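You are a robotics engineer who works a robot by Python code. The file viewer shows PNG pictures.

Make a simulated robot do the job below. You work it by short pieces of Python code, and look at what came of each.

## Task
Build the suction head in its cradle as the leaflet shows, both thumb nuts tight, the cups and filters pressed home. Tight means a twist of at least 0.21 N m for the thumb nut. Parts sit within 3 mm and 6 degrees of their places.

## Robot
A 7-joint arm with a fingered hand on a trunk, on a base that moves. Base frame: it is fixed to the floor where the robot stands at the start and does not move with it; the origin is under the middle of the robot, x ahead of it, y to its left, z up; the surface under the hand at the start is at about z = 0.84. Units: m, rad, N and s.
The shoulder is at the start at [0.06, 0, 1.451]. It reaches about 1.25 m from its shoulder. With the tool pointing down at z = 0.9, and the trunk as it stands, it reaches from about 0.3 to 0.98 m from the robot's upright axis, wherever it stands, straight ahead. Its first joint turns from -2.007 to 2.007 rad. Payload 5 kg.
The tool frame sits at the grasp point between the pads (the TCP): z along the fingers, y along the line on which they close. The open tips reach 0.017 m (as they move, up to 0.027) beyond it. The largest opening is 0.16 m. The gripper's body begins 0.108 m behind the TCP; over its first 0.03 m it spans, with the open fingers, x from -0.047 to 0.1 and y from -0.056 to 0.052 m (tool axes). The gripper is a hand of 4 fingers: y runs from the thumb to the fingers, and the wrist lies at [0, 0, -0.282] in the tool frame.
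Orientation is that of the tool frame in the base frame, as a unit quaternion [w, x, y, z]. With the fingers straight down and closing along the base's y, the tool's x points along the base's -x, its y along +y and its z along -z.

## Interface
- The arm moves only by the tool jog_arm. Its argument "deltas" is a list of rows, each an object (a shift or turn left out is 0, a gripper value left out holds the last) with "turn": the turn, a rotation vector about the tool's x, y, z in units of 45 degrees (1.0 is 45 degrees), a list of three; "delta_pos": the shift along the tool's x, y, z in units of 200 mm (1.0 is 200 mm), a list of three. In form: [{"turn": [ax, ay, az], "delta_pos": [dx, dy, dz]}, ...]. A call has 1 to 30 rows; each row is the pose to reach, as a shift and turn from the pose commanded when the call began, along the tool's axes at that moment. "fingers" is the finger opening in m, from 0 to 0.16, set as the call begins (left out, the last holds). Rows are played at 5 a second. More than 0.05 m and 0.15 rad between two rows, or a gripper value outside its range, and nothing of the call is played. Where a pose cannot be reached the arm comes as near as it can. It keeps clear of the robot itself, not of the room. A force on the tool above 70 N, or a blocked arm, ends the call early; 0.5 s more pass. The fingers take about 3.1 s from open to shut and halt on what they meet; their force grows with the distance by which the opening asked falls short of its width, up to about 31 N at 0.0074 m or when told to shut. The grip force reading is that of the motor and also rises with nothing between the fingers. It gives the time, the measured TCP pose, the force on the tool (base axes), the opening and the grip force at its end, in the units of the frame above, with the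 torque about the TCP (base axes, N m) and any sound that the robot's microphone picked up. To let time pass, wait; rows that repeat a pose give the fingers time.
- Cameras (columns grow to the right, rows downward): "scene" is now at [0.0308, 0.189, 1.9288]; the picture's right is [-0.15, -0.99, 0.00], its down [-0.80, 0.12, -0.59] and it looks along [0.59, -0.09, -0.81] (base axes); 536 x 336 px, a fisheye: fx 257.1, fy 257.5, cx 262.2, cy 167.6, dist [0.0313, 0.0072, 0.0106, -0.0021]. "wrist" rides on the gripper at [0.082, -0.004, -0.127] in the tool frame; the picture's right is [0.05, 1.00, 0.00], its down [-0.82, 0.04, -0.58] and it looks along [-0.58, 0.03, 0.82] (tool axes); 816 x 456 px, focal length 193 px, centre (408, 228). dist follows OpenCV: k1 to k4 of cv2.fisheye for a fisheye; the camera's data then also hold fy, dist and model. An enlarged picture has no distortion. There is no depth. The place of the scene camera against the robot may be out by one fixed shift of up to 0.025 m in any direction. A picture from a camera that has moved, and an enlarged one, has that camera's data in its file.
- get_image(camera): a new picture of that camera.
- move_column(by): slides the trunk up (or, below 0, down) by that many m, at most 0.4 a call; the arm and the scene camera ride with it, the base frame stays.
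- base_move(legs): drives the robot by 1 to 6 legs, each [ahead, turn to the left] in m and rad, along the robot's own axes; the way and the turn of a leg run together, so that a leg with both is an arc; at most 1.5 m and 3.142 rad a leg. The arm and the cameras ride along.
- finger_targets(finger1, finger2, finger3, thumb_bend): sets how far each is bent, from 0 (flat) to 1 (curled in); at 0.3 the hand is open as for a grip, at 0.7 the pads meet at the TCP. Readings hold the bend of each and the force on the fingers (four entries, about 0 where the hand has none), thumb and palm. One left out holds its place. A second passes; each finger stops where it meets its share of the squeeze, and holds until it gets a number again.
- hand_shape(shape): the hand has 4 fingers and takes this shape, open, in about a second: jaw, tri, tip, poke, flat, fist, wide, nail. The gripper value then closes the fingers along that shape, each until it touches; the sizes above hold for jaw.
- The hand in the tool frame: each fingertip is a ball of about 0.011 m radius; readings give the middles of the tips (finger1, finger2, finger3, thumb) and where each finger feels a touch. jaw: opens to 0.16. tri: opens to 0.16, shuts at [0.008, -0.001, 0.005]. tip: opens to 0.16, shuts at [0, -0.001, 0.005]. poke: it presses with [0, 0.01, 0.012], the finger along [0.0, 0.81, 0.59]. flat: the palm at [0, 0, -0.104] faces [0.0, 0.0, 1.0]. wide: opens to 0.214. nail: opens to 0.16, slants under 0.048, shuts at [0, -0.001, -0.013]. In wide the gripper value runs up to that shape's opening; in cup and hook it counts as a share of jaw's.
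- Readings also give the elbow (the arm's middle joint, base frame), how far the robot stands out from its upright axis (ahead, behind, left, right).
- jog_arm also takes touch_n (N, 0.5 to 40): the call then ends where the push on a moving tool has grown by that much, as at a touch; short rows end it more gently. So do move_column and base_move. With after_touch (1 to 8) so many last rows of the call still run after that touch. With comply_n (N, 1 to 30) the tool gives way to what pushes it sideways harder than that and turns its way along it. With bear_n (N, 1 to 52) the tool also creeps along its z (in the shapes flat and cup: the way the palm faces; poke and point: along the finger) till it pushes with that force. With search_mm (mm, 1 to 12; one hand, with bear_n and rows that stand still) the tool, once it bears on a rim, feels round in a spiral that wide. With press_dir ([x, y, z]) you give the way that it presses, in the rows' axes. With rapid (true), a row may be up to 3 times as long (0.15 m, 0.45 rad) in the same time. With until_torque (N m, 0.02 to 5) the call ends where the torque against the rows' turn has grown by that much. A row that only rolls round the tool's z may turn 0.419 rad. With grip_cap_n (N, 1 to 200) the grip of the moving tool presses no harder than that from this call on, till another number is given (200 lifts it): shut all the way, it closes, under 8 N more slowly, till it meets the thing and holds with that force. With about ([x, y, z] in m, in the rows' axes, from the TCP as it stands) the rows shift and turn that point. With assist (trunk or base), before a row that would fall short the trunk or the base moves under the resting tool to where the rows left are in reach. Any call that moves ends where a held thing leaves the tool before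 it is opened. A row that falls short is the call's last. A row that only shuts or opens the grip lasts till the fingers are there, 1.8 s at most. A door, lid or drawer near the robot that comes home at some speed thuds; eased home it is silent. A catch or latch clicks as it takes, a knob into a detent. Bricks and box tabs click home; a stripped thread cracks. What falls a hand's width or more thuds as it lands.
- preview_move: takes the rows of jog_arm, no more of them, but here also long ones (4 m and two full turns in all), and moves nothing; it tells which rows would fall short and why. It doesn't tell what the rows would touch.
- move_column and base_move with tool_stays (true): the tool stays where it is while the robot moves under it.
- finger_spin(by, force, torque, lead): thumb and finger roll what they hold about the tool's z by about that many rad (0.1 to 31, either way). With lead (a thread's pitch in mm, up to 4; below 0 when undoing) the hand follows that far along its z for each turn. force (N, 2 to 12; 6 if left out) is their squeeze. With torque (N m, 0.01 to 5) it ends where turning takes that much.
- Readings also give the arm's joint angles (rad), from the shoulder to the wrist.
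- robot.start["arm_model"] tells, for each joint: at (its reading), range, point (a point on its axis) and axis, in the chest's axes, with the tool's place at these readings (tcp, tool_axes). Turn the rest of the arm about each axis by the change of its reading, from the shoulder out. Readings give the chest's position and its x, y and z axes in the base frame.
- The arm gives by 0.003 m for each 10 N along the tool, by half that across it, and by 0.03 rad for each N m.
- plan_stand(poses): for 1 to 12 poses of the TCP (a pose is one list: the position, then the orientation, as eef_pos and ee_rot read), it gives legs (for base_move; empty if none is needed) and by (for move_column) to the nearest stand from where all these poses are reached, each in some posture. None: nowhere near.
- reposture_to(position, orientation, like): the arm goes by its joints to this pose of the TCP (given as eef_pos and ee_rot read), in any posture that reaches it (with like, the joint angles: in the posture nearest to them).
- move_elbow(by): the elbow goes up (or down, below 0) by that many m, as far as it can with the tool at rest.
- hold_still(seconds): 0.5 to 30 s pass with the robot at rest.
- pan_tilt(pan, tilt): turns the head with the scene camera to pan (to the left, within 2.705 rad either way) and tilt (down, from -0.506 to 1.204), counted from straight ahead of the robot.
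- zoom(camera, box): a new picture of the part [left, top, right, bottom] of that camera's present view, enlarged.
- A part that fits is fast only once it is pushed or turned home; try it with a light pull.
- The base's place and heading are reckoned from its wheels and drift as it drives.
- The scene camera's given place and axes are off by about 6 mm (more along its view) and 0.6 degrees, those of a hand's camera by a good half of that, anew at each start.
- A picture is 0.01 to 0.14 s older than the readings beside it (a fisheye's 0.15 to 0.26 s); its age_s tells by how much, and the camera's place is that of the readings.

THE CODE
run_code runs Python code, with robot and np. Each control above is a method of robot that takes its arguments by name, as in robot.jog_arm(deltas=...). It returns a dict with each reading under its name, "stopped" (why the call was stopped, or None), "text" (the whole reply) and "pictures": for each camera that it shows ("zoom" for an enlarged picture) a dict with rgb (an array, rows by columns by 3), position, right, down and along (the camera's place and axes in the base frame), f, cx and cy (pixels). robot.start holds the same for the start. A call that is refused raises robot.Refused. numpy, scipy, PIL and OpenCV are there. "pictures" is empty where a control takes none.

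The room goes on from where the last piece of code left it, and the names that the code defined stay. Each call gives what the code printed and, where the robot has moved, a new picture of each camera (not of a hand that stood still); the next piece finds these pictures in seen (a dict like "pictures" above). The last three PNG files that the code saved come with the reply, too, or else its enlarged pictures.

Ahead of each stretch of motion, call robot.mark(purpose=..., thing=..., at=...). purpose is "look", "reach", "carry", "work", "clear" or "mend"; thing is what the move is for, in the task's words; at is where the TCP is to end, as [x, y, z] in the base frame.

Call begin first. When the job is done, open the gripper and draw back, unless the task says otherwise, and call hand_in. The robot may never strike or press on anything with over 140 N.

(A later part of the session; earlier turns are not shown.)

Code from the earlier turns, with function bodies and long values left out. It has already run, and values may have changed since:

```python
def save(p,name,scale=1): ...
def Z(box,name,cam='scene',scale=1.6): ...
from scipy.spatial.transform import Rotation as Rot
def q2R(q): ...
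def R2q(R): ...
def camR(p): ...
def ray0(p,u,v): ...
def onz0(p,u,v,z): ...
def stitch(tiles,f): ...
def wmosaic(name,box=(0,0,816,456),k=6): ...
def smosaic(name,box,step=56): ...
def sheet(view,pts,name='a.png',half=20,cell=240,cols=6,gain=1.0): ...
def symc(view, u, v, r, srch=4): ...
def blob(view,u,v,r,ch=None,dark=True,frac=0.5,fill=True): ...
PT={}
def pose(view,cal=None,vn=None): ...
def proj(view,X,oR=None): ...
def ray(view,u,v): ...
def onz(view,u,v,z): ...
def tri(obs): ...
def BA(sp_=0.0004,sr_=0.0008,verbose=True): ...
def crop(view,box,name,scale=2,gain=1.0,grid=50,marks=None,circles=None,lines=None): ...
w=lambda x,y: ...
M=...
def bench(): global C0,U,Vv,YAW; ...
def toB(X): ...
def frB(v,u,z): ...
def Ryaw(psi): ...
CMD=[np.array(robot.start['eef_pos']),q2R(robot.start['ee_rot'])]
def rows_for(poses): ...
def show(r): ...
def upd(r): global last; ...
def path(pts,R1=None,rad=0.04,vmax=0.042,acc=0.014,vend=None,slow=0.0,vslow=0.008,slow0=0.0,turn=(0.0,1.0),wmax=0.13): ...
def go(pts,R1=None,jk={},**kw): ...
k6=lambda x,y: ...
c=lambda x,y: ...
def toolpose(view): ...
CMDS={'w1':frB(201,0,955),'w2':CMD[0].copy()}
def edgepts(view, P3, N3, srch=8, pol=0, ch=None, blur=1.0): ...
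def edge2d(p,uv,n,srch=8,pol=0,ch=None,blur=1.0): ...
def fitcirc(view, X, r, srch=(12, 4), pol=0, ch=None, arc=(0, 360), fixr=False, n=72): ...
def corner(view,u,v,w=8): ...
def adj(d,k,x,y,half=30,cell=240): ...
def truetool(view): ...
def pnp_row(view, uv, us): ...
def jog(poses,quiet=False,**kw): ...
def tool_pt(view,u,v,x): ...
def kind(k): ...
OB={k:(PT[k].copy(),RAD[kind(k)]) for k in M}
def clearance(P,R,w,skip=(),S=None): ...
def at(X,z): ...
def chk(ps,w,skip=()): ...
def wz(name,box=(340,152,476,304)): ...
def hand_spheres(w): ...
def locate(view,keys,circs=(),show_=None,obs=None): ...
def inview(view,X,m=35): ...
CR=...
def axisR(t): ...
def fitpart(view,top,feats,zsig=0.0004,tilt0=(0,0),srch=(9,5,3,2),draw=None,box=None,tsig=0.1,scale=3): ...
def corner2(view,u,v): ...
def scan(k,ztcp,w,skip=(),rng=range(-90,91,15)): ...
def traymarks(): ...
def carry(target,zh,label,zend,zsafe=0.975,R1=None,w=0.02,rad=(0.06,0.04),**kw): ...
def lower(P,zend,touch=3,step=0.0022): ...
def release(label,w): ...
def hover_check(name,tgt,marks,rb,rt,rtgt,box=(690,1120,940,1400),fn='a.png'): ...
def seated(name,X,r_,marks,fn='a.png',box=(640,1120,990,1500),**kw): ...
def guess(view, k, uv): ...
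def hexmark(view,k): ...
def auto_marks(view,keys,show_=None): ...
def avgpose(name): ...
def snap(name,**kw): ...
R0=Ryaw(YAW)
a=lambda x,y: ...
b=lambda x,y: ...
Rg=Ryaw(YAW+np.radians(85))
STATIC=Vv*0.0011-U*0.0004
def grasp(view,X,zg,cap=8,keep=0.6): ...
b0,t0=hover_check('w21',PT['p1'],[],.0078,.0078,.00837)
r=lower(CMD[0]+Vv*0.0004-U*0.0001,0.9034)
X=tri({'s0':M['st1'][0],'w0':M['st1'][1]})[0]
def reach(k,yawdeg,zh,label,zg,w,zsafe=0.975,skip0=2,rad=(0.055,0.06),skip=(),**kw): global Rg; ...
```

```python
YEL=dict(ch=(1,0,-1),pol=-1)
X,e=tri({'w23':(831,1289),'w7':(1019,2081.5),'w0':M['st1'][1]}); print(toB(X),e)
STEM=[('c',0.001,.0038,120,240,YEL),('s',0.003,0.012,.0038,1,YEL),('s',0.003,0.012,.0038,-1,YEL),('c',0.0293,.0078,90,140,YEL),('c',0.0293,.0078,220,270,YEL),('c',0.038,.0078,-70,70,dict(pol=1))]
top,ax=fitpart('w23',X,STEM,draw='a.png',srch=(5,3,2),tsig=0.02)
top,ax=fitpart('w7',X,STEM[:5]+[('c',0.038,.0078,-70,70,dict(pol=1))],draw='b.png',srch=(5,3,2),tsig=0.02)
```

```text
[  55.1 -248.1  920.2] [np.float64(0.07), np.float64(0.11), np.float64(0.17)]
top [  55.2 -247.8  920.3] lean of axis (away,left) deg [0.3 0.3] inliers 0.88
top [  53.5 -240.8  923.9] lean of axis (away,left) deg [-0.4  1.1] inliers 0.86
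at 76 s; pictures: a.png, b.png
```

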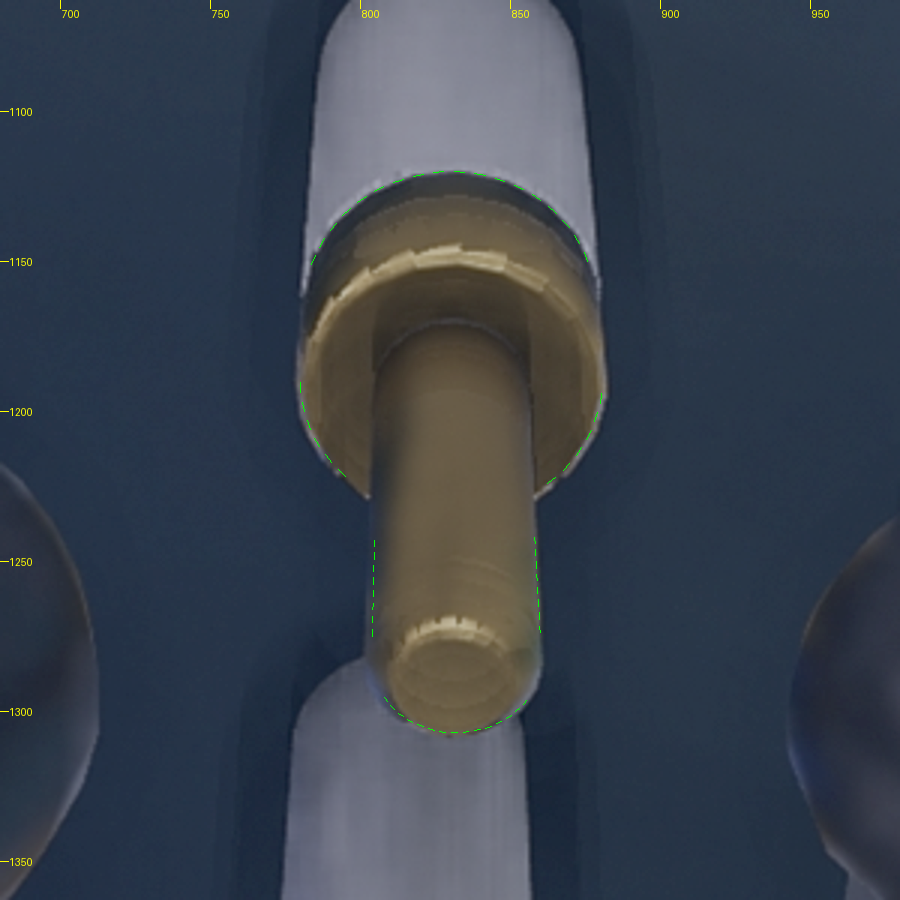

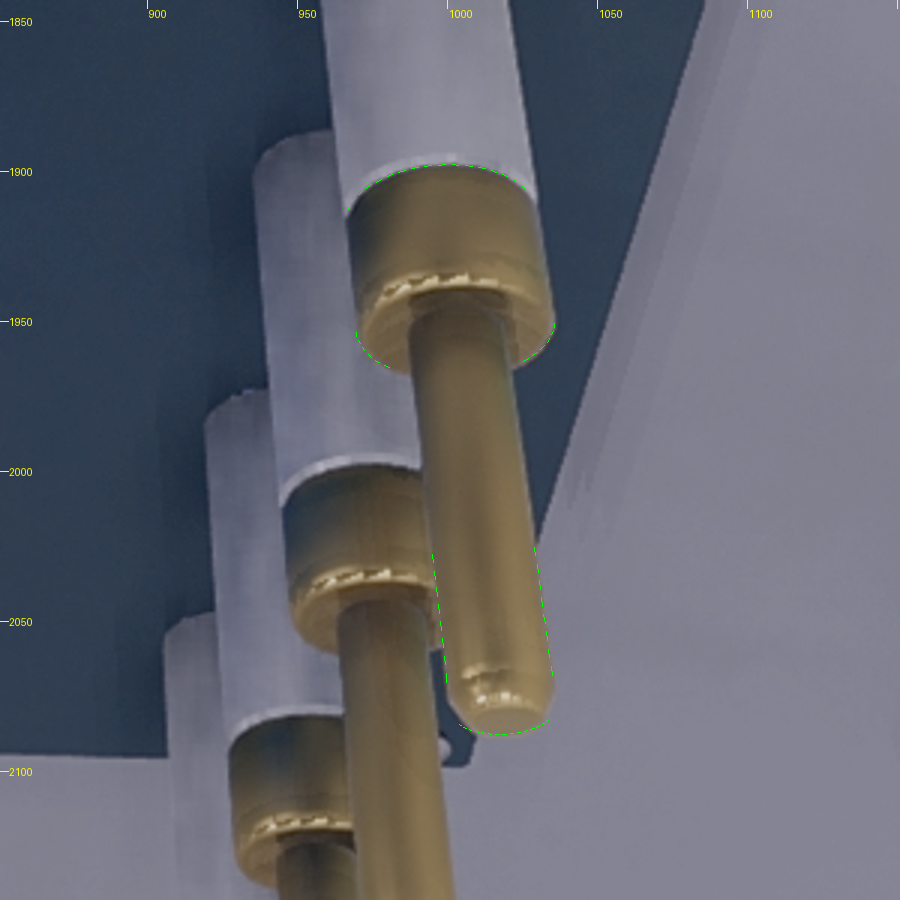

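```python
STATIC=Vv*0.0007-U*0.0003
X=frB(55.2,-248.0,920.2)
r=grasp('w23',X,0.8928); print(r['fingertips']); OB.pop('st1'); OB.pop('st1c')
snap('w24'); locate('w24',CR)
STEM=[('c',0.0015,.004,120,240,YEL),('s',0.003,0.014,.004,1,YEL),('s',0.003,0.014,.004,-1,YEL),('c',0.038,.008,-45,45,dict(pol=1))]
top,ax=fitpart('w24',X,STEM,draw='a.png',srch=(12,6,3,2),tsig=0.05)
```

```text
grasp shift [ 0.7 -0.4  0. ]
t 78.5 stop None | B [  57.3 -249.   893.3] cmd [  55.2 -248.   892.8] rot err [-1.2  1.6 -0.6] | F [0.2, 0.4, 0.4] T [0.0, 0.02, 0.0] w 0.0114 gf 8.1 [0.1, 6.0, 0.0, 0.0, 5.9, 0.0]
    mean force: [0.01, -0.07, 0.15]
    touch: [-, [-0.0002, 0.0068, 0.006], -, [-0.0006, -0.0087, 0.0054]]
    joints allow a turn about the tool's z of: [4.363, -4.189]
[[0.0306, 0.1199, -0.0109], [-0.0006, 0.0161, 0.0065], [-0.0304, 0.1197, -0.0113], [0.0004, -0.0189, 0.0044]]
w24 marks {'C_nr': 0.1, 'C_fr': 0.5, 'R_nl': 0.2, 'R_fl': 3.3, 'R_nr': 6.3, 'R_fr': 0.1} | tool-cmd [ 0.8 -0.4  0.4] [ 1.2  0.  -1. ]
top [  55.5 -248.3  920.1] lean of axis (away,left) deg [ 0.1 -0.1] inliers 0.84
at 78 s; pictures: scene, wrist, a.png
```

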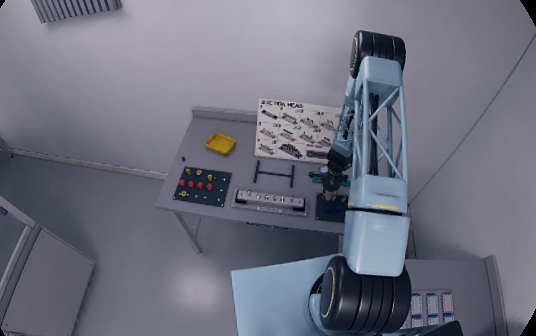

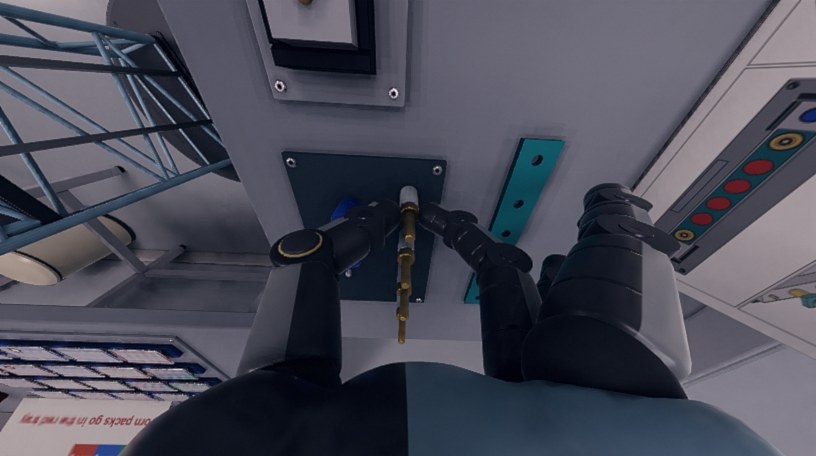

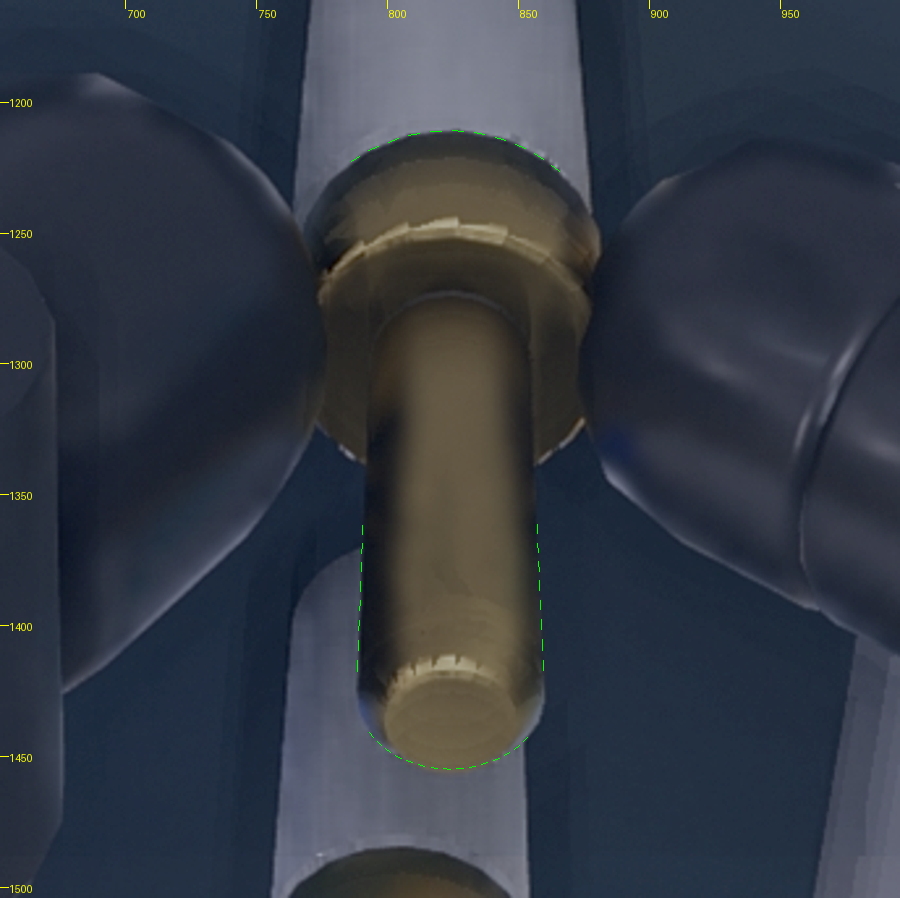

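```python
def heldS(w,parts):
    return np.vstack([hand_spheres(w),np.array(parts)]) if len(parts) else hand_spheres(w)
def chk2(ps,w,parts=(),skip=()):
    S=heldS(w,parts); pp=[]
    for i in range(len(ps)-1):
        for t in(0,0.33,0.66): pp.append((ps[i][0]*(1-t)+ps[i+1][0]*t,ps[i][1]))
    return min((clearance(p,R,w,skip,S)+(i/3,) for i,(p,R) in enumerate(pp+[ps[-1]])),key=lambda t:t[0])
def carry(target,zh,label,zend,zsafe=0.975,R1=None,w=0.02,rad=(0.06,0.04),parts=(),skip=(),**kw):
    h=at(target,zh); R1=R0 if R1 is None else R1
    ps=path([at(CMD[0],zsafe),at(h,zsafe),h],R1,rad=list(rad),**dict(dict(vmax=0.038,acc=0.010,slow0=0.006,turn=(0.15,0.82)),**kw))
    c=chk2(ps[1:],w,parts,skip); print(len(ps),'rows, clearance',c); assert c[0]>2
    robot.mark(purpose='carry',thing=label,at=at(h,zend).tolist())
    return jog(ps)
SHAFT=[[0,0,z,0.004] for z in np.arange(0.012,0.040,0.003)]
Pt,Rt=truetool('w24'); inht=Rt.T@(top-Pt); inax=Rt.T@ax; inh=inht-inax*0.068; print(inht,inh)
carry(PT['p1']-at(R0@inh,0)-STATIC,0.948,'stem 1',0.912,zsafe=0.988,rad=(0.045,0.025),parts=SHAFT,skip=('hold1',),slow0=0.03,vslow=0.012)
snap('w25'); locate('w25',CR)
Pt,Rt=truetool('w25')
crop('w25',(660,1020,1000,1500),'a.png',2.4,1.5,grid=50,circles=[(at(PT['p1'],0.9011),0.0078),(Pt+Rt@inh,0.004),(Pt+Rt@inht,0.003)])
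```

```text
[ 0.0001 -0.0006 -0.0269] [ 0.0001 -0.0007  0.0411]
16 rows, clearance (np.float64(3.7), 'sp_p1', 14.0)
t 82.2 stop None | B [  1.4  54.  947.8] cmd [  0.5  54.6 948. ] rot err [-1.2  1.6 -0.6] | F [0.0, 0.3, -0.2] T [0.0, 0.04, -0.02] w 0.011 gf 7.4 [0.0, 7.8, 0.0, 0.0, 7.9, 0.0]
    touch: [-, [-0.0003, 0.0077, 0.0061], -, [-0.0003, -0.0076, 0.0041]]
    joints allow a turn about the tool's z of: [3.665, -4.538]
w25 marks {'lab_nl': 0.1, 'lab_fl': 0.2, 'lab_nr': 35.0, 'lab_fr': 15.3, 'C_nr': 0.2, 'C_fr': 0.2, 'C_nl': 0.3, 'C_fl': 0.4, 'R_nl': 0.2, 'R_fl': 0.0, 'R_nr': 0.0, 'R_fr': 0.2} | tool-cmd [ 0.1 -0.6  0.6] [-0.   1.5 -1. ]
at 82 s; pictures: scene, wrist, a.png
```

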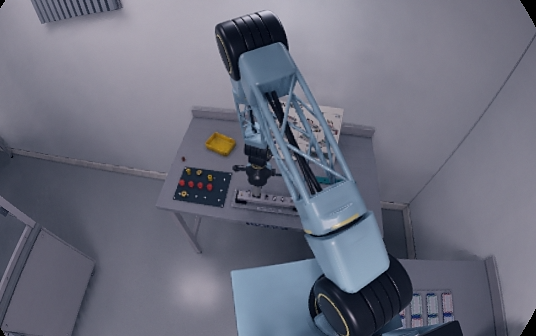

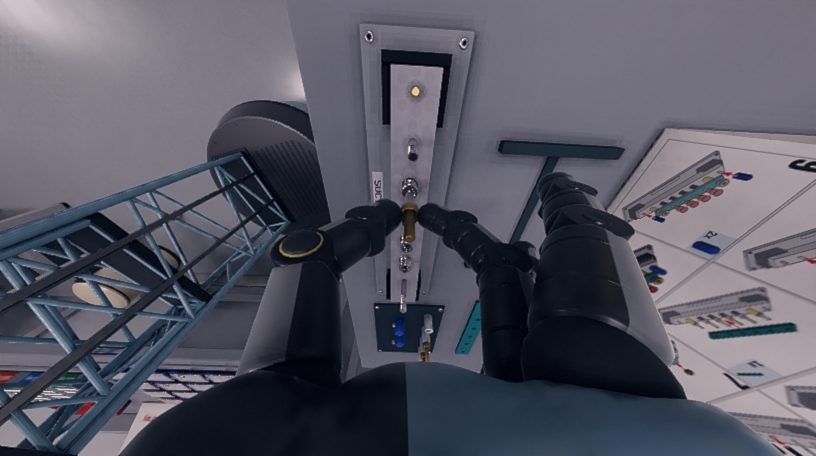

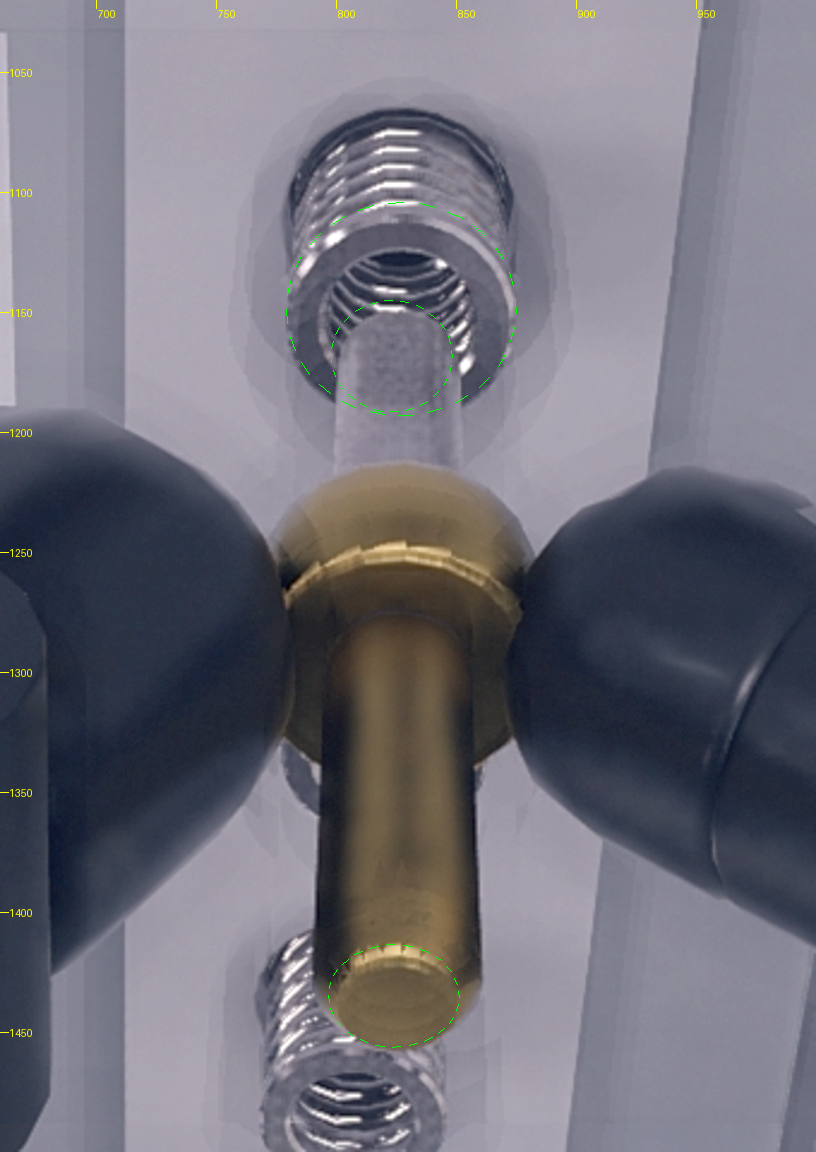

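```python
r=lower(CMD[0]+Vv*0.0002+U*0.0001,0.9122,touch=2.5,step=0.004)
snap('w26'); locate('w26',CR)
crop('w26',(660,1100,1000,1580),'a.png',2.4,1.5,grid=50,circles=[(PT['p1'],0.00837),(at(PT['p1'],0.9011),0.0078)])
```

```text
t 85.0 stop stopped in row 10: the force on the tool changed by as much as was asked; the commanded pose now lies on the row's line, as far along as the tool got | B [  1.7  53.9 914.3] cmd [  0.7  54.7 914.3] rot err [-1.2  1.6 -0.6] | F [-0.3, 0.0, 1.4] T [-0.05, 0.02, 0.03] w 0.011 gf 8.2 [0.0, 8.0, 0.0, 0.0, 8.3, 0.1]
    touch: [-, [0.0002, 0.0082, 0.0052], -, [0.0001, -0.0077, 0.0047]]
    joints allow a turn about the tool's z of: [3.665, -4.712]
    stopped in row 10: the force on the tool changed by as much as was asked; the commanded pose now lies on the row's line, as far along as the tool got
w26 marks {'lab_nl': 0.4, 'lab_fl': 0.3, 'lab_nr': 0.3, 'lab_fr': 0.2, 'C_nr': 0.1, 'C_fr': 0.1, 'C_nl': 0.4, 'C_fl': 0.5, 'R_nl': 0.1, 'R_fl': 0.1} | tool-cmd [ 0.8  0.3 -0.7] [ 0.5  0.7 -0.8]
at 85 s; pictures: scene, wrist, a.png
```

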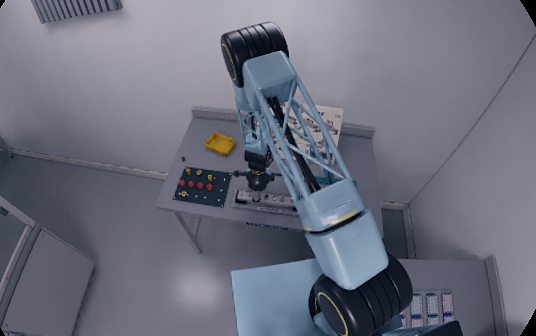

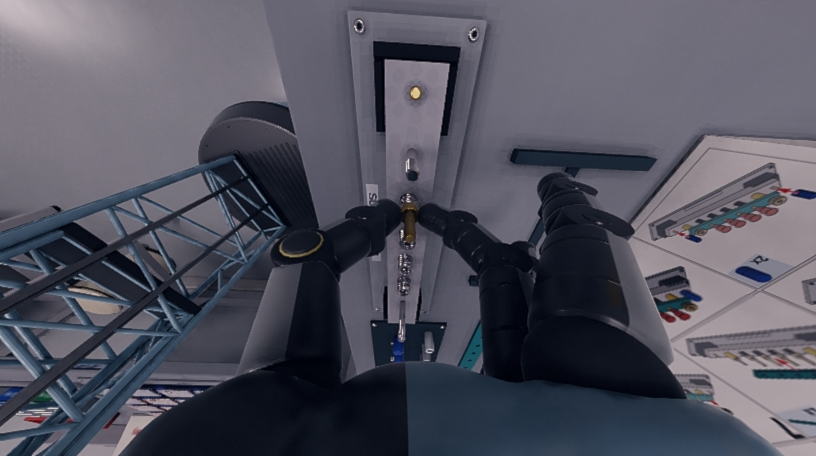

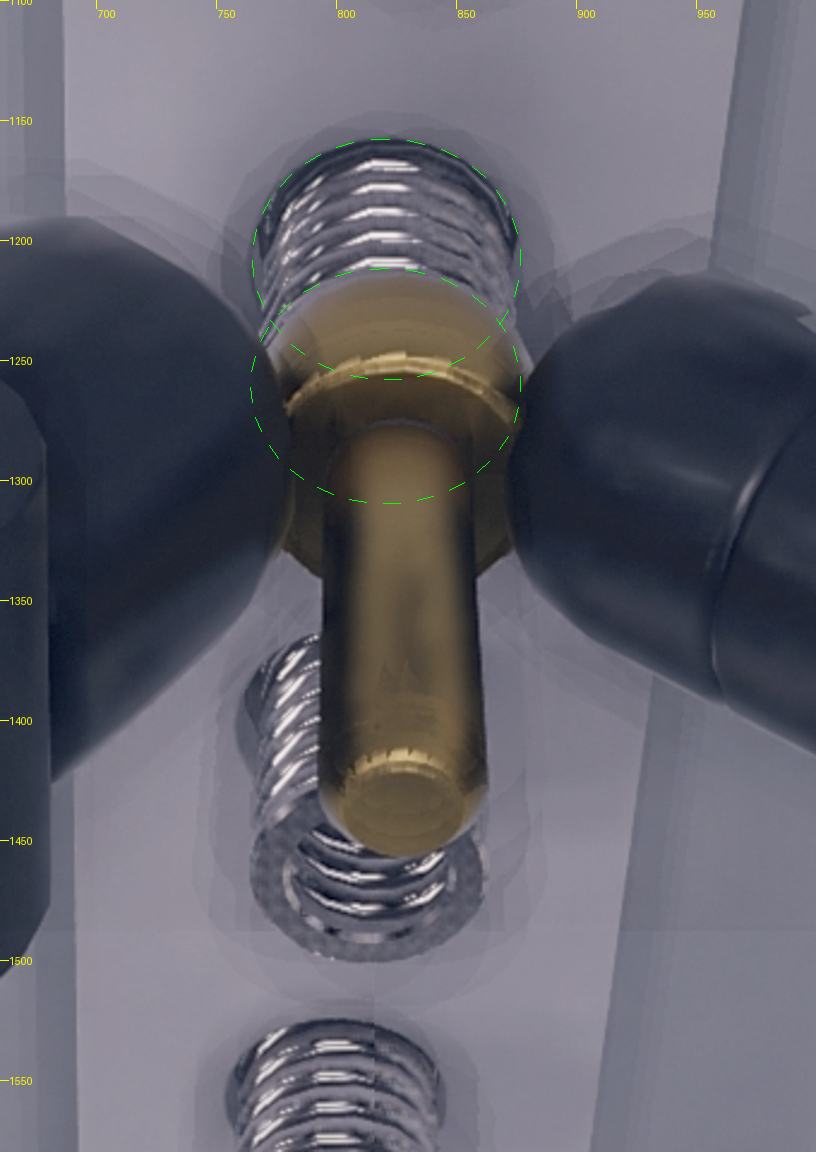

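```python
def resync(view):
    P_,_=truetool(view); d=P_[2]-CMDS[view][2]-0.0002; CMD[0]=CMD[0]+[0,0,d]; print('resync z %.1f'%(d*1000))
resync('w26')
release('stem 1',0.03)
OB['stem_p1']=(at(PT['p1'],0.9405),0.004); OB['col_p1']=(at(PT['p1'],0.9125),0.008)
snap('w27'); locate('w27',CR)
STEMF=[('c',0.0015,.004,120,240,YEL),('s',0.003,0.014,.004,1,YEL),('s',0.003,0.014,.004,-1,YEL),('c',0.0288,.008,90,140,YEL),('c',0.0288,.008,220,270,YEL),('c',0.038,.008,-60,60,YEL)]
top,ax=fitpart('w27',at(PT['p1'],0.9404),STEMF,draw='a.png',srch=(12,6,3,2),tsig=0.05,zsig=0.002)
reach('st2',0,0.925,'stem 2',0.893,0.03,zsafe=0.975,rad=(0.035,0.035))
snap('w28'); locate('w28',CR)
STEMH=STEMF[:5]+[('c',0.038,.008,-70,70,dict(pol=1))]
X,ax=fitpart('w28',PT['st2'],STEMH,draw='b.png',srch=(10,5,3,2),tsig=0.02,zsig=0.0002)
```

```text
resync z -0.9
w27 marks {'lab_nl': 0.2, 'lab_fl': 0.0, 'lab_nr': 0.2, 'lab_fr': 0.1, 'C_nr': 0.1, 'C_fr': 0.1, 'C_nl': 0.3, 'C_fl': 0.3, 'R_nl': 0.1, 'R_fl': 0.1} | tool-cmd [ 0.8  0.4 -0.2] [ 0.8  0.8 -0.9]
top [  1.5  52.1 937.4] lean of axis (away,left) deg [ 0.4 -1.2] inliers 0.79
15 rows, clearance (np.float64(5.3), 'st2', 12)
t 90.2 stop None | B [  55.4 -294.6  925. ] cmd [  54.9 -295.7  925. ] rot err [-1.2  1.6 -0.6] | F [-0.8, -0.2, 0.2] T [0.0, 0.0, -0.02] w 0.0288 gf 0.1 [0.1, 0.0, 0.0, 0.0, 0.0, 0.1]
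    joints allow a turn about the tool's z of: [4.363, -4.014]
w28 marks {'C_fr': 0.2, 'R_nl': 0.5, 'R_fl': 0.1, 'R_nr': 13.4, 'R_fr': 0.4} | tool-cmd [ 0.2  0.3 -0. ] [ 1.5  2.8 -0.7]
top [  55.  -295.9  919.9] lean of axis (away,left) deg [0.  0.5] inliers 0.59
at 90 s; pictures: scene, wrist, a.png, b.png
```

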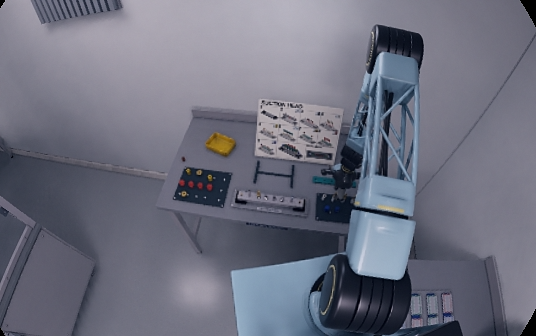

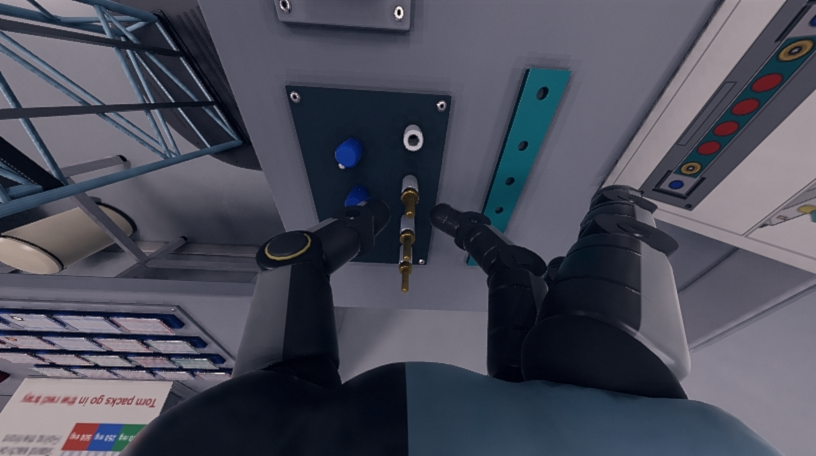

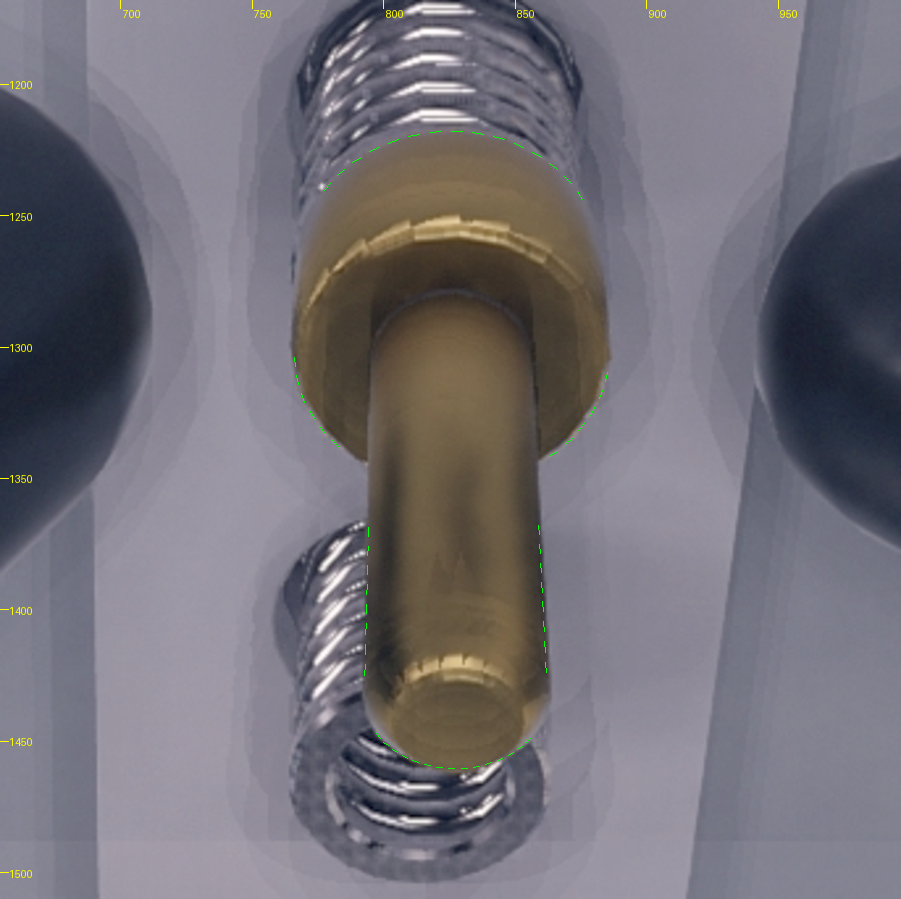

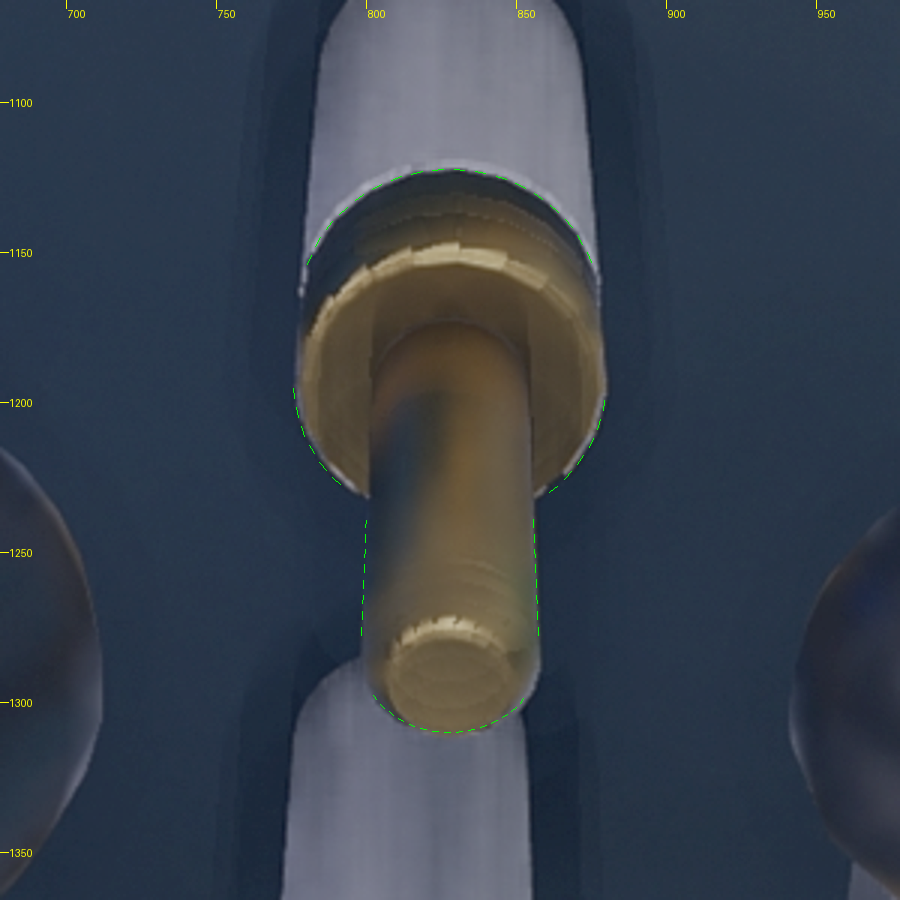

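```python
STEM=[('c',0.0015,.0039,120,240,YEL),('s',0.003,0.014,.0039,1,YEL),('s',0.003,0.014,.0039,-1,YEL),('c',0.038,.0079,-45,45,dict(pol=1))]
STEMH=[('c',0.0015,.0039,120,240,YEL),('s',0.003,0.012,.0039,1,YEL),('s',0.003,0.012,.0039,-1,YEL),('c',0.0288,.0079,90,140,YEL),('c',0.0288,.0079,220,270,YEL),('c',0.038,.0079,-70,70,dict(pol=1))]
STEMA=STEM[:3]+[('c',0.038,.0079,-45,45,YEL),('s',0.056,0.064,.004,1),('s',0.056,0.064,.004,-1)]
def stem_pick(i,view,X,n):
    global inh,inht,inax,b0
    k='st%d'%i; p='p%d'%i
    r=grasp(view,X-[0,0,0],0.8928); OB.pop(k); OB.pop(k+'c')
    assert r['finger forces'][1]>3 and r['gripper_width']>0.008
    a,b='w%d'%n,'w%d'%(n+1)
    snap(a); locate(a,CR)
    top,ax=fitpart(a,at(X,0.9202),STEM,srch=(12,6,3,2),tsig=0.05,zsig=0.0002)
    Pt,Rt=truetool(a); inht=Rt.T@(top-Pt); inax=Rt.T@ax; inh=inht-inax*0.068; print(inht,inh)
    assert np.linalg.norm(inh[:2])<0.003
    carry(PT[p]-at(R0@inh,0)-STATIC,0.948,'stem %d'%i,0.913,zsafe=0.988,rad=(0.045,0.022),parts=SHAFT,skip=('hold%d'%i,),slow0=0.03,vslow=0.012)
    snap(b); locate(b,CR); Pt,Rt=truetool(b)
    top,ax=fitpart(b,Pt+Rt@inht,STEMA,srch=(6,3,2),tsig=0.05,zsig=0.0002); b0=top-ax*0.068
    print('foot',toB(b0),'target',toB(PT[p]))
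    crop(b,(660,1020,1000,1500),'a.png',2.4,1.5,grid=50,circles=[(at(PT[p],0.9018),0.0078),(b0,0.004),(top,0.003)])
stem_pick(2,'w28',X,29)
```

```text
grasp shift [ 0.1 -0.4  0. ]
t 93.0 stop None | B [  55.6 -296.4  892.5] cmd [  55.  -296.1  892.8] rot err [-1.2  1.6 -0.6] | F [-0.3, -0.2, 0.3] T [0.0, -0.03, -0.03] w 0.0112 gf 7.5 [0.0, 8.0, 0.0, 0.1, 8.0, 0.0]
    mean force: [0.1, 0.05, 0.23]
    touch: [-, [0.0006, 0.008, 0.006], -, [-0.0001, -0.0078, 0.0034]]
    joints allow a turn about the tool's z of: [4.363, -4.014]
w29 marks {'R_fl': 0.1, 'R_nr': 11.9, 'R_fr': 5.4} | tool-cmd [ 0.5 -0.8 -0.5] [-0.4  0.9  4.6]
top [  56.3 -296.5  920.2] lean of axis (away,left) deg [ 1.3 -0.4] inliers 0.80
[ 0.0003  0.0008 -0.028 ] [ 0.0009 -0.0008  0.04  ]
16 rows, clearance (np.float64(3.7), 'sp_p2', 14.0)
t 96.6 stop None | B [  1.2  18.2 947.8] cmd [  0.5  17.9 948. ] rot err [-2.4  3.2 -2.2] | F [1.3, 1.0, -1.0] T [0.0, 0.01, -0.01] w 0.0111 gf 8.2 [0.0, 7.8, 0.1, 0.0, 7.9, 0.0]
    touch: [-, [-0.0001, 0.0079, 0.0064], -, [0.0003, -0.0074, 0.0041]]
    joints allow a turn about the tool's z of: [3.665, -4.538]
w30 marks {'lab_nl': 0.2, 'lab_fl': 0.2, 'lab_nr': 7.9, 'lab_fr': 21.5, 'C_nr': 0.2, 'C_fr': 0.1, 'R_nl': 0.1, 'R_fl': 0.1, 'R_nr': 0.2, 'R_fr': 0.1} | tool-cmd [0.3 0.3 0.3] [-0.8  2.9 -1.7]
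top [  2.3  18.8 976.3] lean of axis (away,left) deg [1.9 0.1] inliers 0.73
foot [ -0.   18.7 908.3] target [  0.5  18.5 885.2]
at 97 s; pictures: scene, wrist, a.png
```

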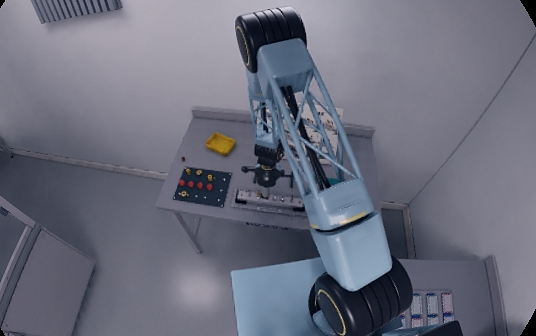

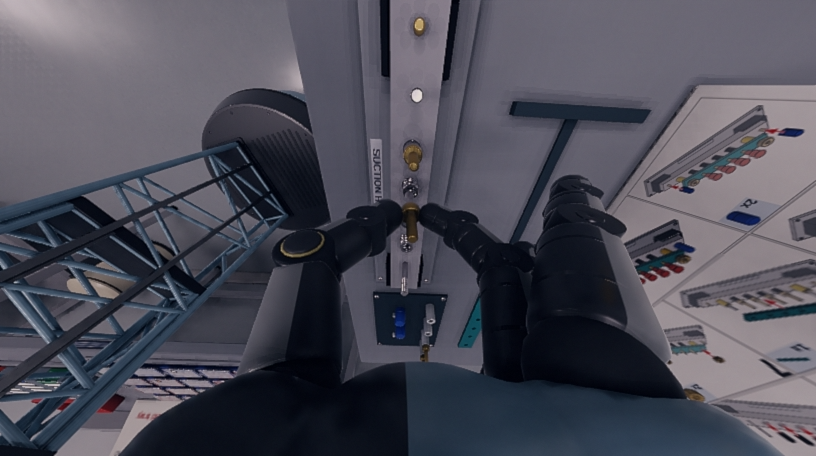

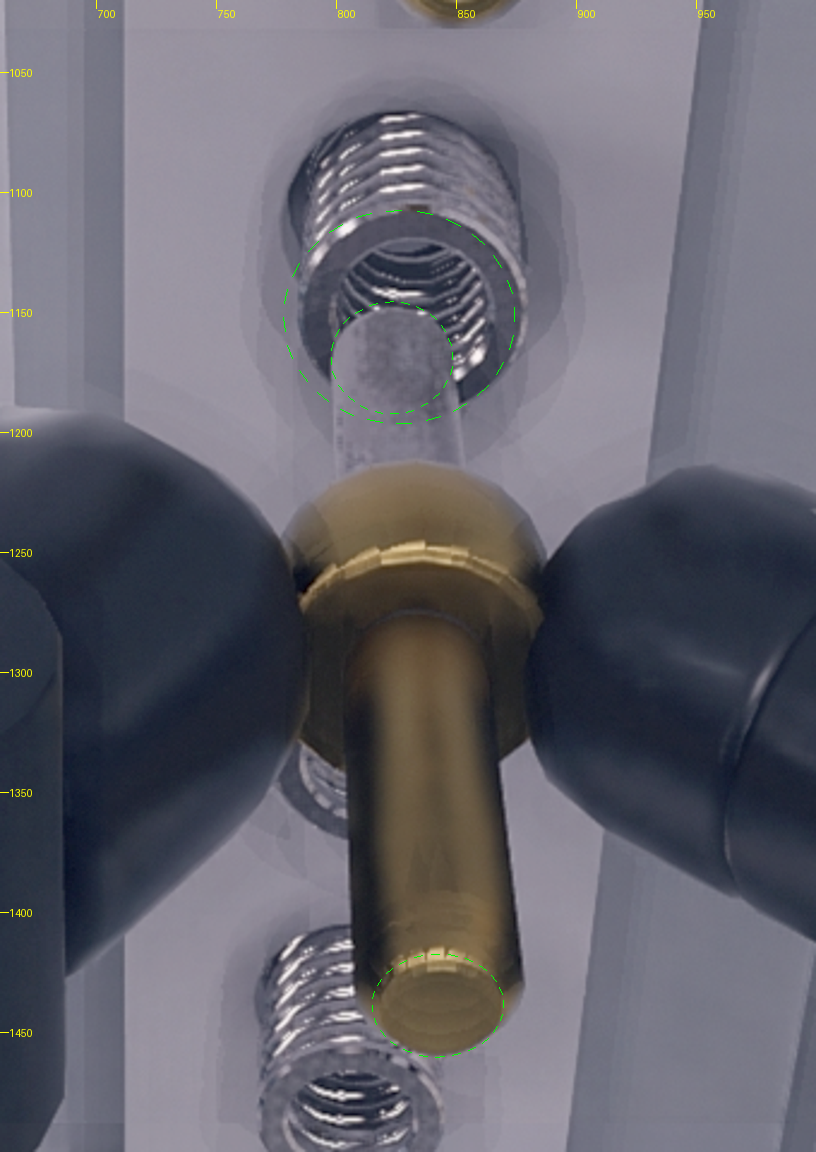

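```python
def aligned(view,foot,ax,tgt,k=1.0,settle=0.4):
    """commanded pose (at the present height) that puts the held part upright with its foot over tgt"""
    Pt,Rt=truetool(view); w=np.cross(ax,[0,0,1.])*k; Rc=Rot.from_rotvec(w).as_matrix()
    off=(Pt-CMDS[view]); off=off*(1-settle)+STATIC*settle
    Pn=at(tgt,foot[2])+Rc@(Pt-foot)-off; Pn[2]=CMDS[view][2]
    return Pn,Rc@CMD[1]
def insert(Pn,Rn,zend,free=0.003,touch=2.5,step=0.004,end_shift=np.zeros(3),**kw):
    P0,Rs=CMD[0].copy(),CMD[1]; z0=P0[2]; rv=Rot.from_matrix(Rn@Rs.T).as_rotvec()
    ps=[(at(P0+(Pn-P0)*t,z0-free*t*t),Rot.from_rotvec(rv*t).as_matrix()@Rs) for t in(0.5,1.0)]
    L=z0-free-zend; n=max(1,int(np.ceil((L-0.001)/step)))
    zs=np.r_[np.linspace(z0-free,zend+0.001,n+1)[1:],zend] if L>0.002 else [zend]
    ps+=[(at(Pn+end_shift*min(1,(z0-free-z)/(0.6*L)),z),Rn) for z in zs]
    return jog(ps,touch_n=touch,**kw)
Pt,Rt=truetool('w30'); top,ax=fitpart('w30',Pt+Rt@inht,STEMA,srch=(6,3,2),tsig=0.05,zsig=0.0002); b0=top-ax*0.068
Pn,Rn=aligned('w30',b0,ax,PT['p2']+Vv*0.0005); print(toB(Pn),toB(CMD[0]))
r=insert(Pn,Rn,0.9118,end_shift=-Vv*0.0004)
snap('w31'); locate('w31',CR)
crop('w31',(660,1100,1000,1580),'a.png',2.4,1.5,grid=50,circles=[(PT['p2'],0.00837),(at(PT['p2'],0.9018),0.0078)])
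```

```text
top [  2.3  18.8 976.3] lean of axis (away,left) deg [1.9 0.1] inliers 0.73
[  0.   17.9 948. ] [  0.5  17.9 948. ]
t 99.2 stop None | B [ -0.7  17.1 913.1] cmd [ -0.4  17.9 911.8] rot err [ 0.2 -3.2 -0.6] | F [-0.1, -1.3, 1.2] T [0.02, 0.02, 0.04] w 0.0112 gf 7.8 [0.1, 8.1, 0.1, 0.0, 8.5, 0.0]
    touch: [-, [0.0002, 0.0089, 0.0063], -, [0.0001, -0.0075, 0.0037]]
    joints allow a turn about the tool's z of: [3.84, -4.712]
w31 marks {'lab_nl': 0.3, 'lab_fl': 0.1, 'lab_nr': 14.4, 'lab_fr': 10.7, 'C_nr': 0.1, 'C_fr': 0.2, 'R_nl': 0.1, 'R_fl': 0.2} | tool-cmd [0.7 0.4 1.1] [ 1.8 -3.1 -0.7]
at 99 s; pictures: scene, wrist, a.png
```

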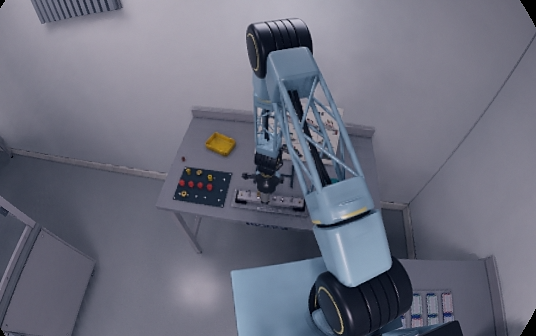

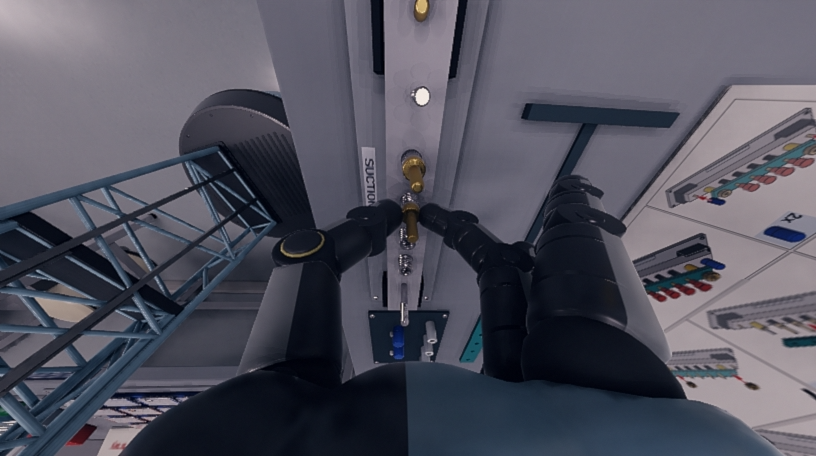

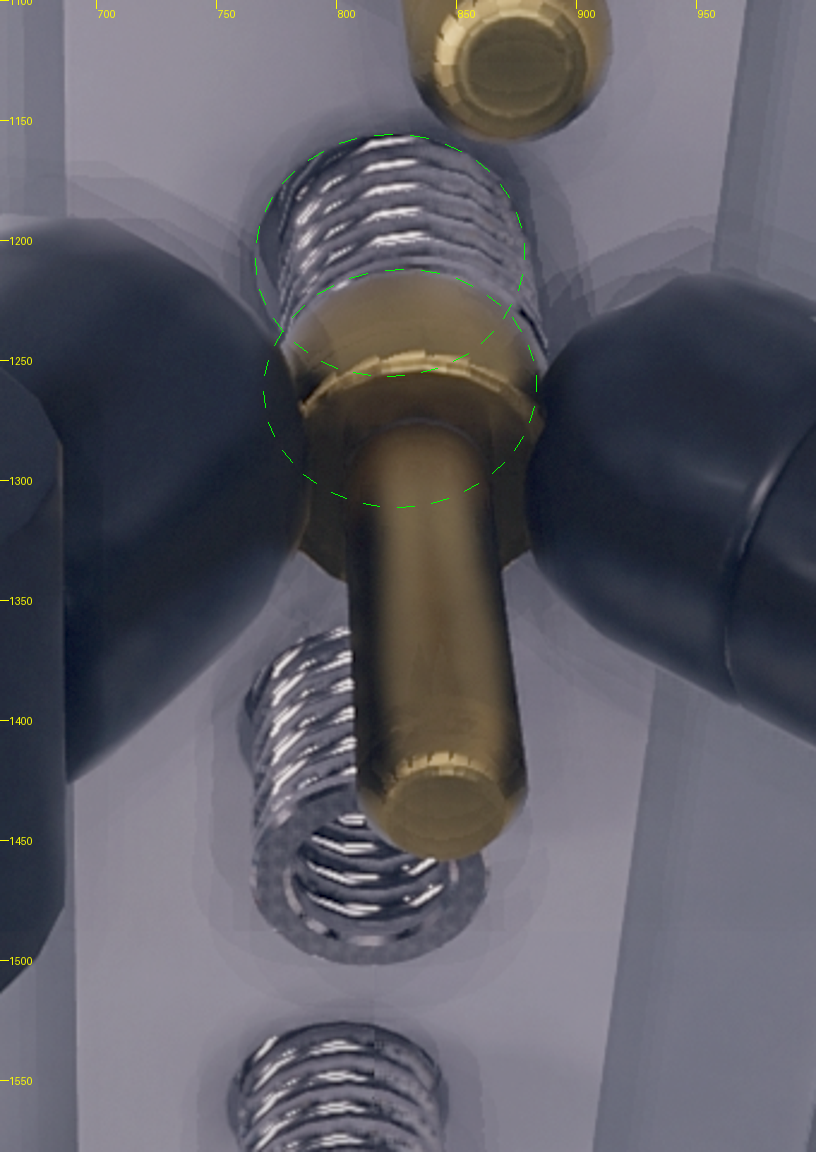

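```python
def stem_next(i,n):
    p='p%d'%i
    release('stem %d'%i,0.03)
    OB['stem_'+p]=(at(PT[p],0.9405),0.004); OB['col_'+p]=(at(PT[p],0.9125),0.008)
    a='w%d'%n; snap(a); locate(a,CR)
    top,ax=fitpart(a,at(PT[p],0.9400),STEMH[:5]+[('c',0.038,.0079,-60,60,YEL)],draw='c.png',srch=(12,6,3,2),tsig=0.05,zsig=0.0002)
    assert np.linalg.norm((top-PT[p])[:2])<0.0025
def stem_reach(i,n):
    k='st%d'%i; b='w%d'%n
    reach(k,0,0.925,'stem %d'%i,0.893,0.03,zsafe=0.975,rad=(0.035,0.035))
    snap(b); locate(b,CR)
    X,ax=fitpart(b,PT[k],STEMH,draw='b.png',srch=(10,5,3,2),tsig=0.02,zsig=0.0002)
    assert np.linalg.norm((X-PT[k])[:2])<0.002
    return X-ax*0.033+[0,0,0.033]
stem_next(2,32); X=stem_reach(3,33); stem_pick(3,'w33',X,34)
```

```text
w32 marks {'lab_nl': 0.2, 'lab_fl': 0.1, 'lab_nr': 35.7, 'lab_fr': 0.1, 'C_nr': 0.1, 'C_fr': 0.1, 'R_nl': 0.1, 'R_fl': 0.1} | tool-cmd [ 0.8  0.5 -0.2] [ 1.4 -4.1 -0.7]
top [  1.  18. 940.] lean of axis (away,left) deg [ 0.1 -0.2] inliers 0.62
15 rows, clearance (np.float64(5.3), 'st3', 12)
t 104.5 stop None | B [  56.  -345.3  923.6] cmd [  54.9 -343.7  925. ] rot err [ 2.8 -0.4  2.2] | F [0.0, -0.7, 0.0] T [-0.03, -0.04, 0.0] w 0.0288 gf 0.1 [0.0, 0.0, 0.0, 0.0, 0.0, 0.0]
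    joints allow a turn about the tool's z of: [4.363, -3.84]
w33 marks {'R_fl': 0.1, 'R_nr': 8.6, 'R_fr': 6.7} | tool-cmd [ 1.8 -0.8 -0.6] [ 3.2 -0.9 10.1]
top [  55.9 -344.1  920. ] lean of axis (away,left) deg [-0.   0.2] inliers 0.84
grasp shift [0. 0. 0.]
t 107.3 stop None | B [  56.9 -344.5  891.9] cmd [  54.9 -343.7  892.8] rot err [ 2.8 -0.4  2.2] | F [0.1, -0.1, -0.3] T [-0.01, 0.0, -0.02] w 0.0122 gf 8.0 [0.0, 6.7, 0.0, 0.1, 6.9, 0.0]
    mean force: [-0.05, -0.08, 0.1]
    touch: [-, [-0.0005, 0.0065, 0.0061], -, [0.0004, -0.0084, 0.0054]]
    joints allow a turn about the tool's z of: [4.363, -3.84]
w34 marks {'R_fl': 0.0, 'R_nr': 0.2, 'R_fr': 11.4} | tool-cmd [ 2.3 -1.1  0. ] [ 3.3  0.6 13.9]
top [  56.4 -344.8  920.2] lean of axis (away,left) deg [ 0.  -0.5] inliers 0.76
[ 0.0001 -0.0009 -0.0274] [ 0.0005 -0.0008  0.0406]
17 rows, clearance (np.float64(3.7), 'sp_p3', 15.0)
t 111.4 stop None | B [  2.4 -19.  947.8] cmd [  0.6 -17.8 948. ] rot err [ 2.8 -0.4  2.2] | F [0.1, -0.8, -0.6] T [-0.04, 0.01, -0.02] w 0.0122 gf 7.8 [0.0, 6.7, 0.1, 0.1, 6.7, 0.0]
    touch: [-, [0.0002, 0.0074, 0.0054], -, [0.0005, -0.0084, 0.0048]]
    joints allow a turn about the tool's z of: [3.84, -4.538]
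w35 marks {'lab_nl': 0.4, 'lab_fl': 0.1, 'lab_nr': 1.1, 'lab_fr': 24.1, 'C_nr': 0.1, 'C_fr': 0.2, 'R_nl': 0.1, 'R_fl': 0.2, 'R_nr': 0.1, 'R_fr': 0.0} | tool-cmd [ 0.8  0.2 -0.1] [ 2.9 -0.8  3.1]
top [  0.4 -17.5 975.3] lean of axis (away,left) deg [-0.1 -0.1] inliers 0.80
foot [  0.6 -17.4 907.3] target [  0.5 -17.5 885.2]
at 111 s; pictures: scene, wrist, c.png, b.png, a.png
```

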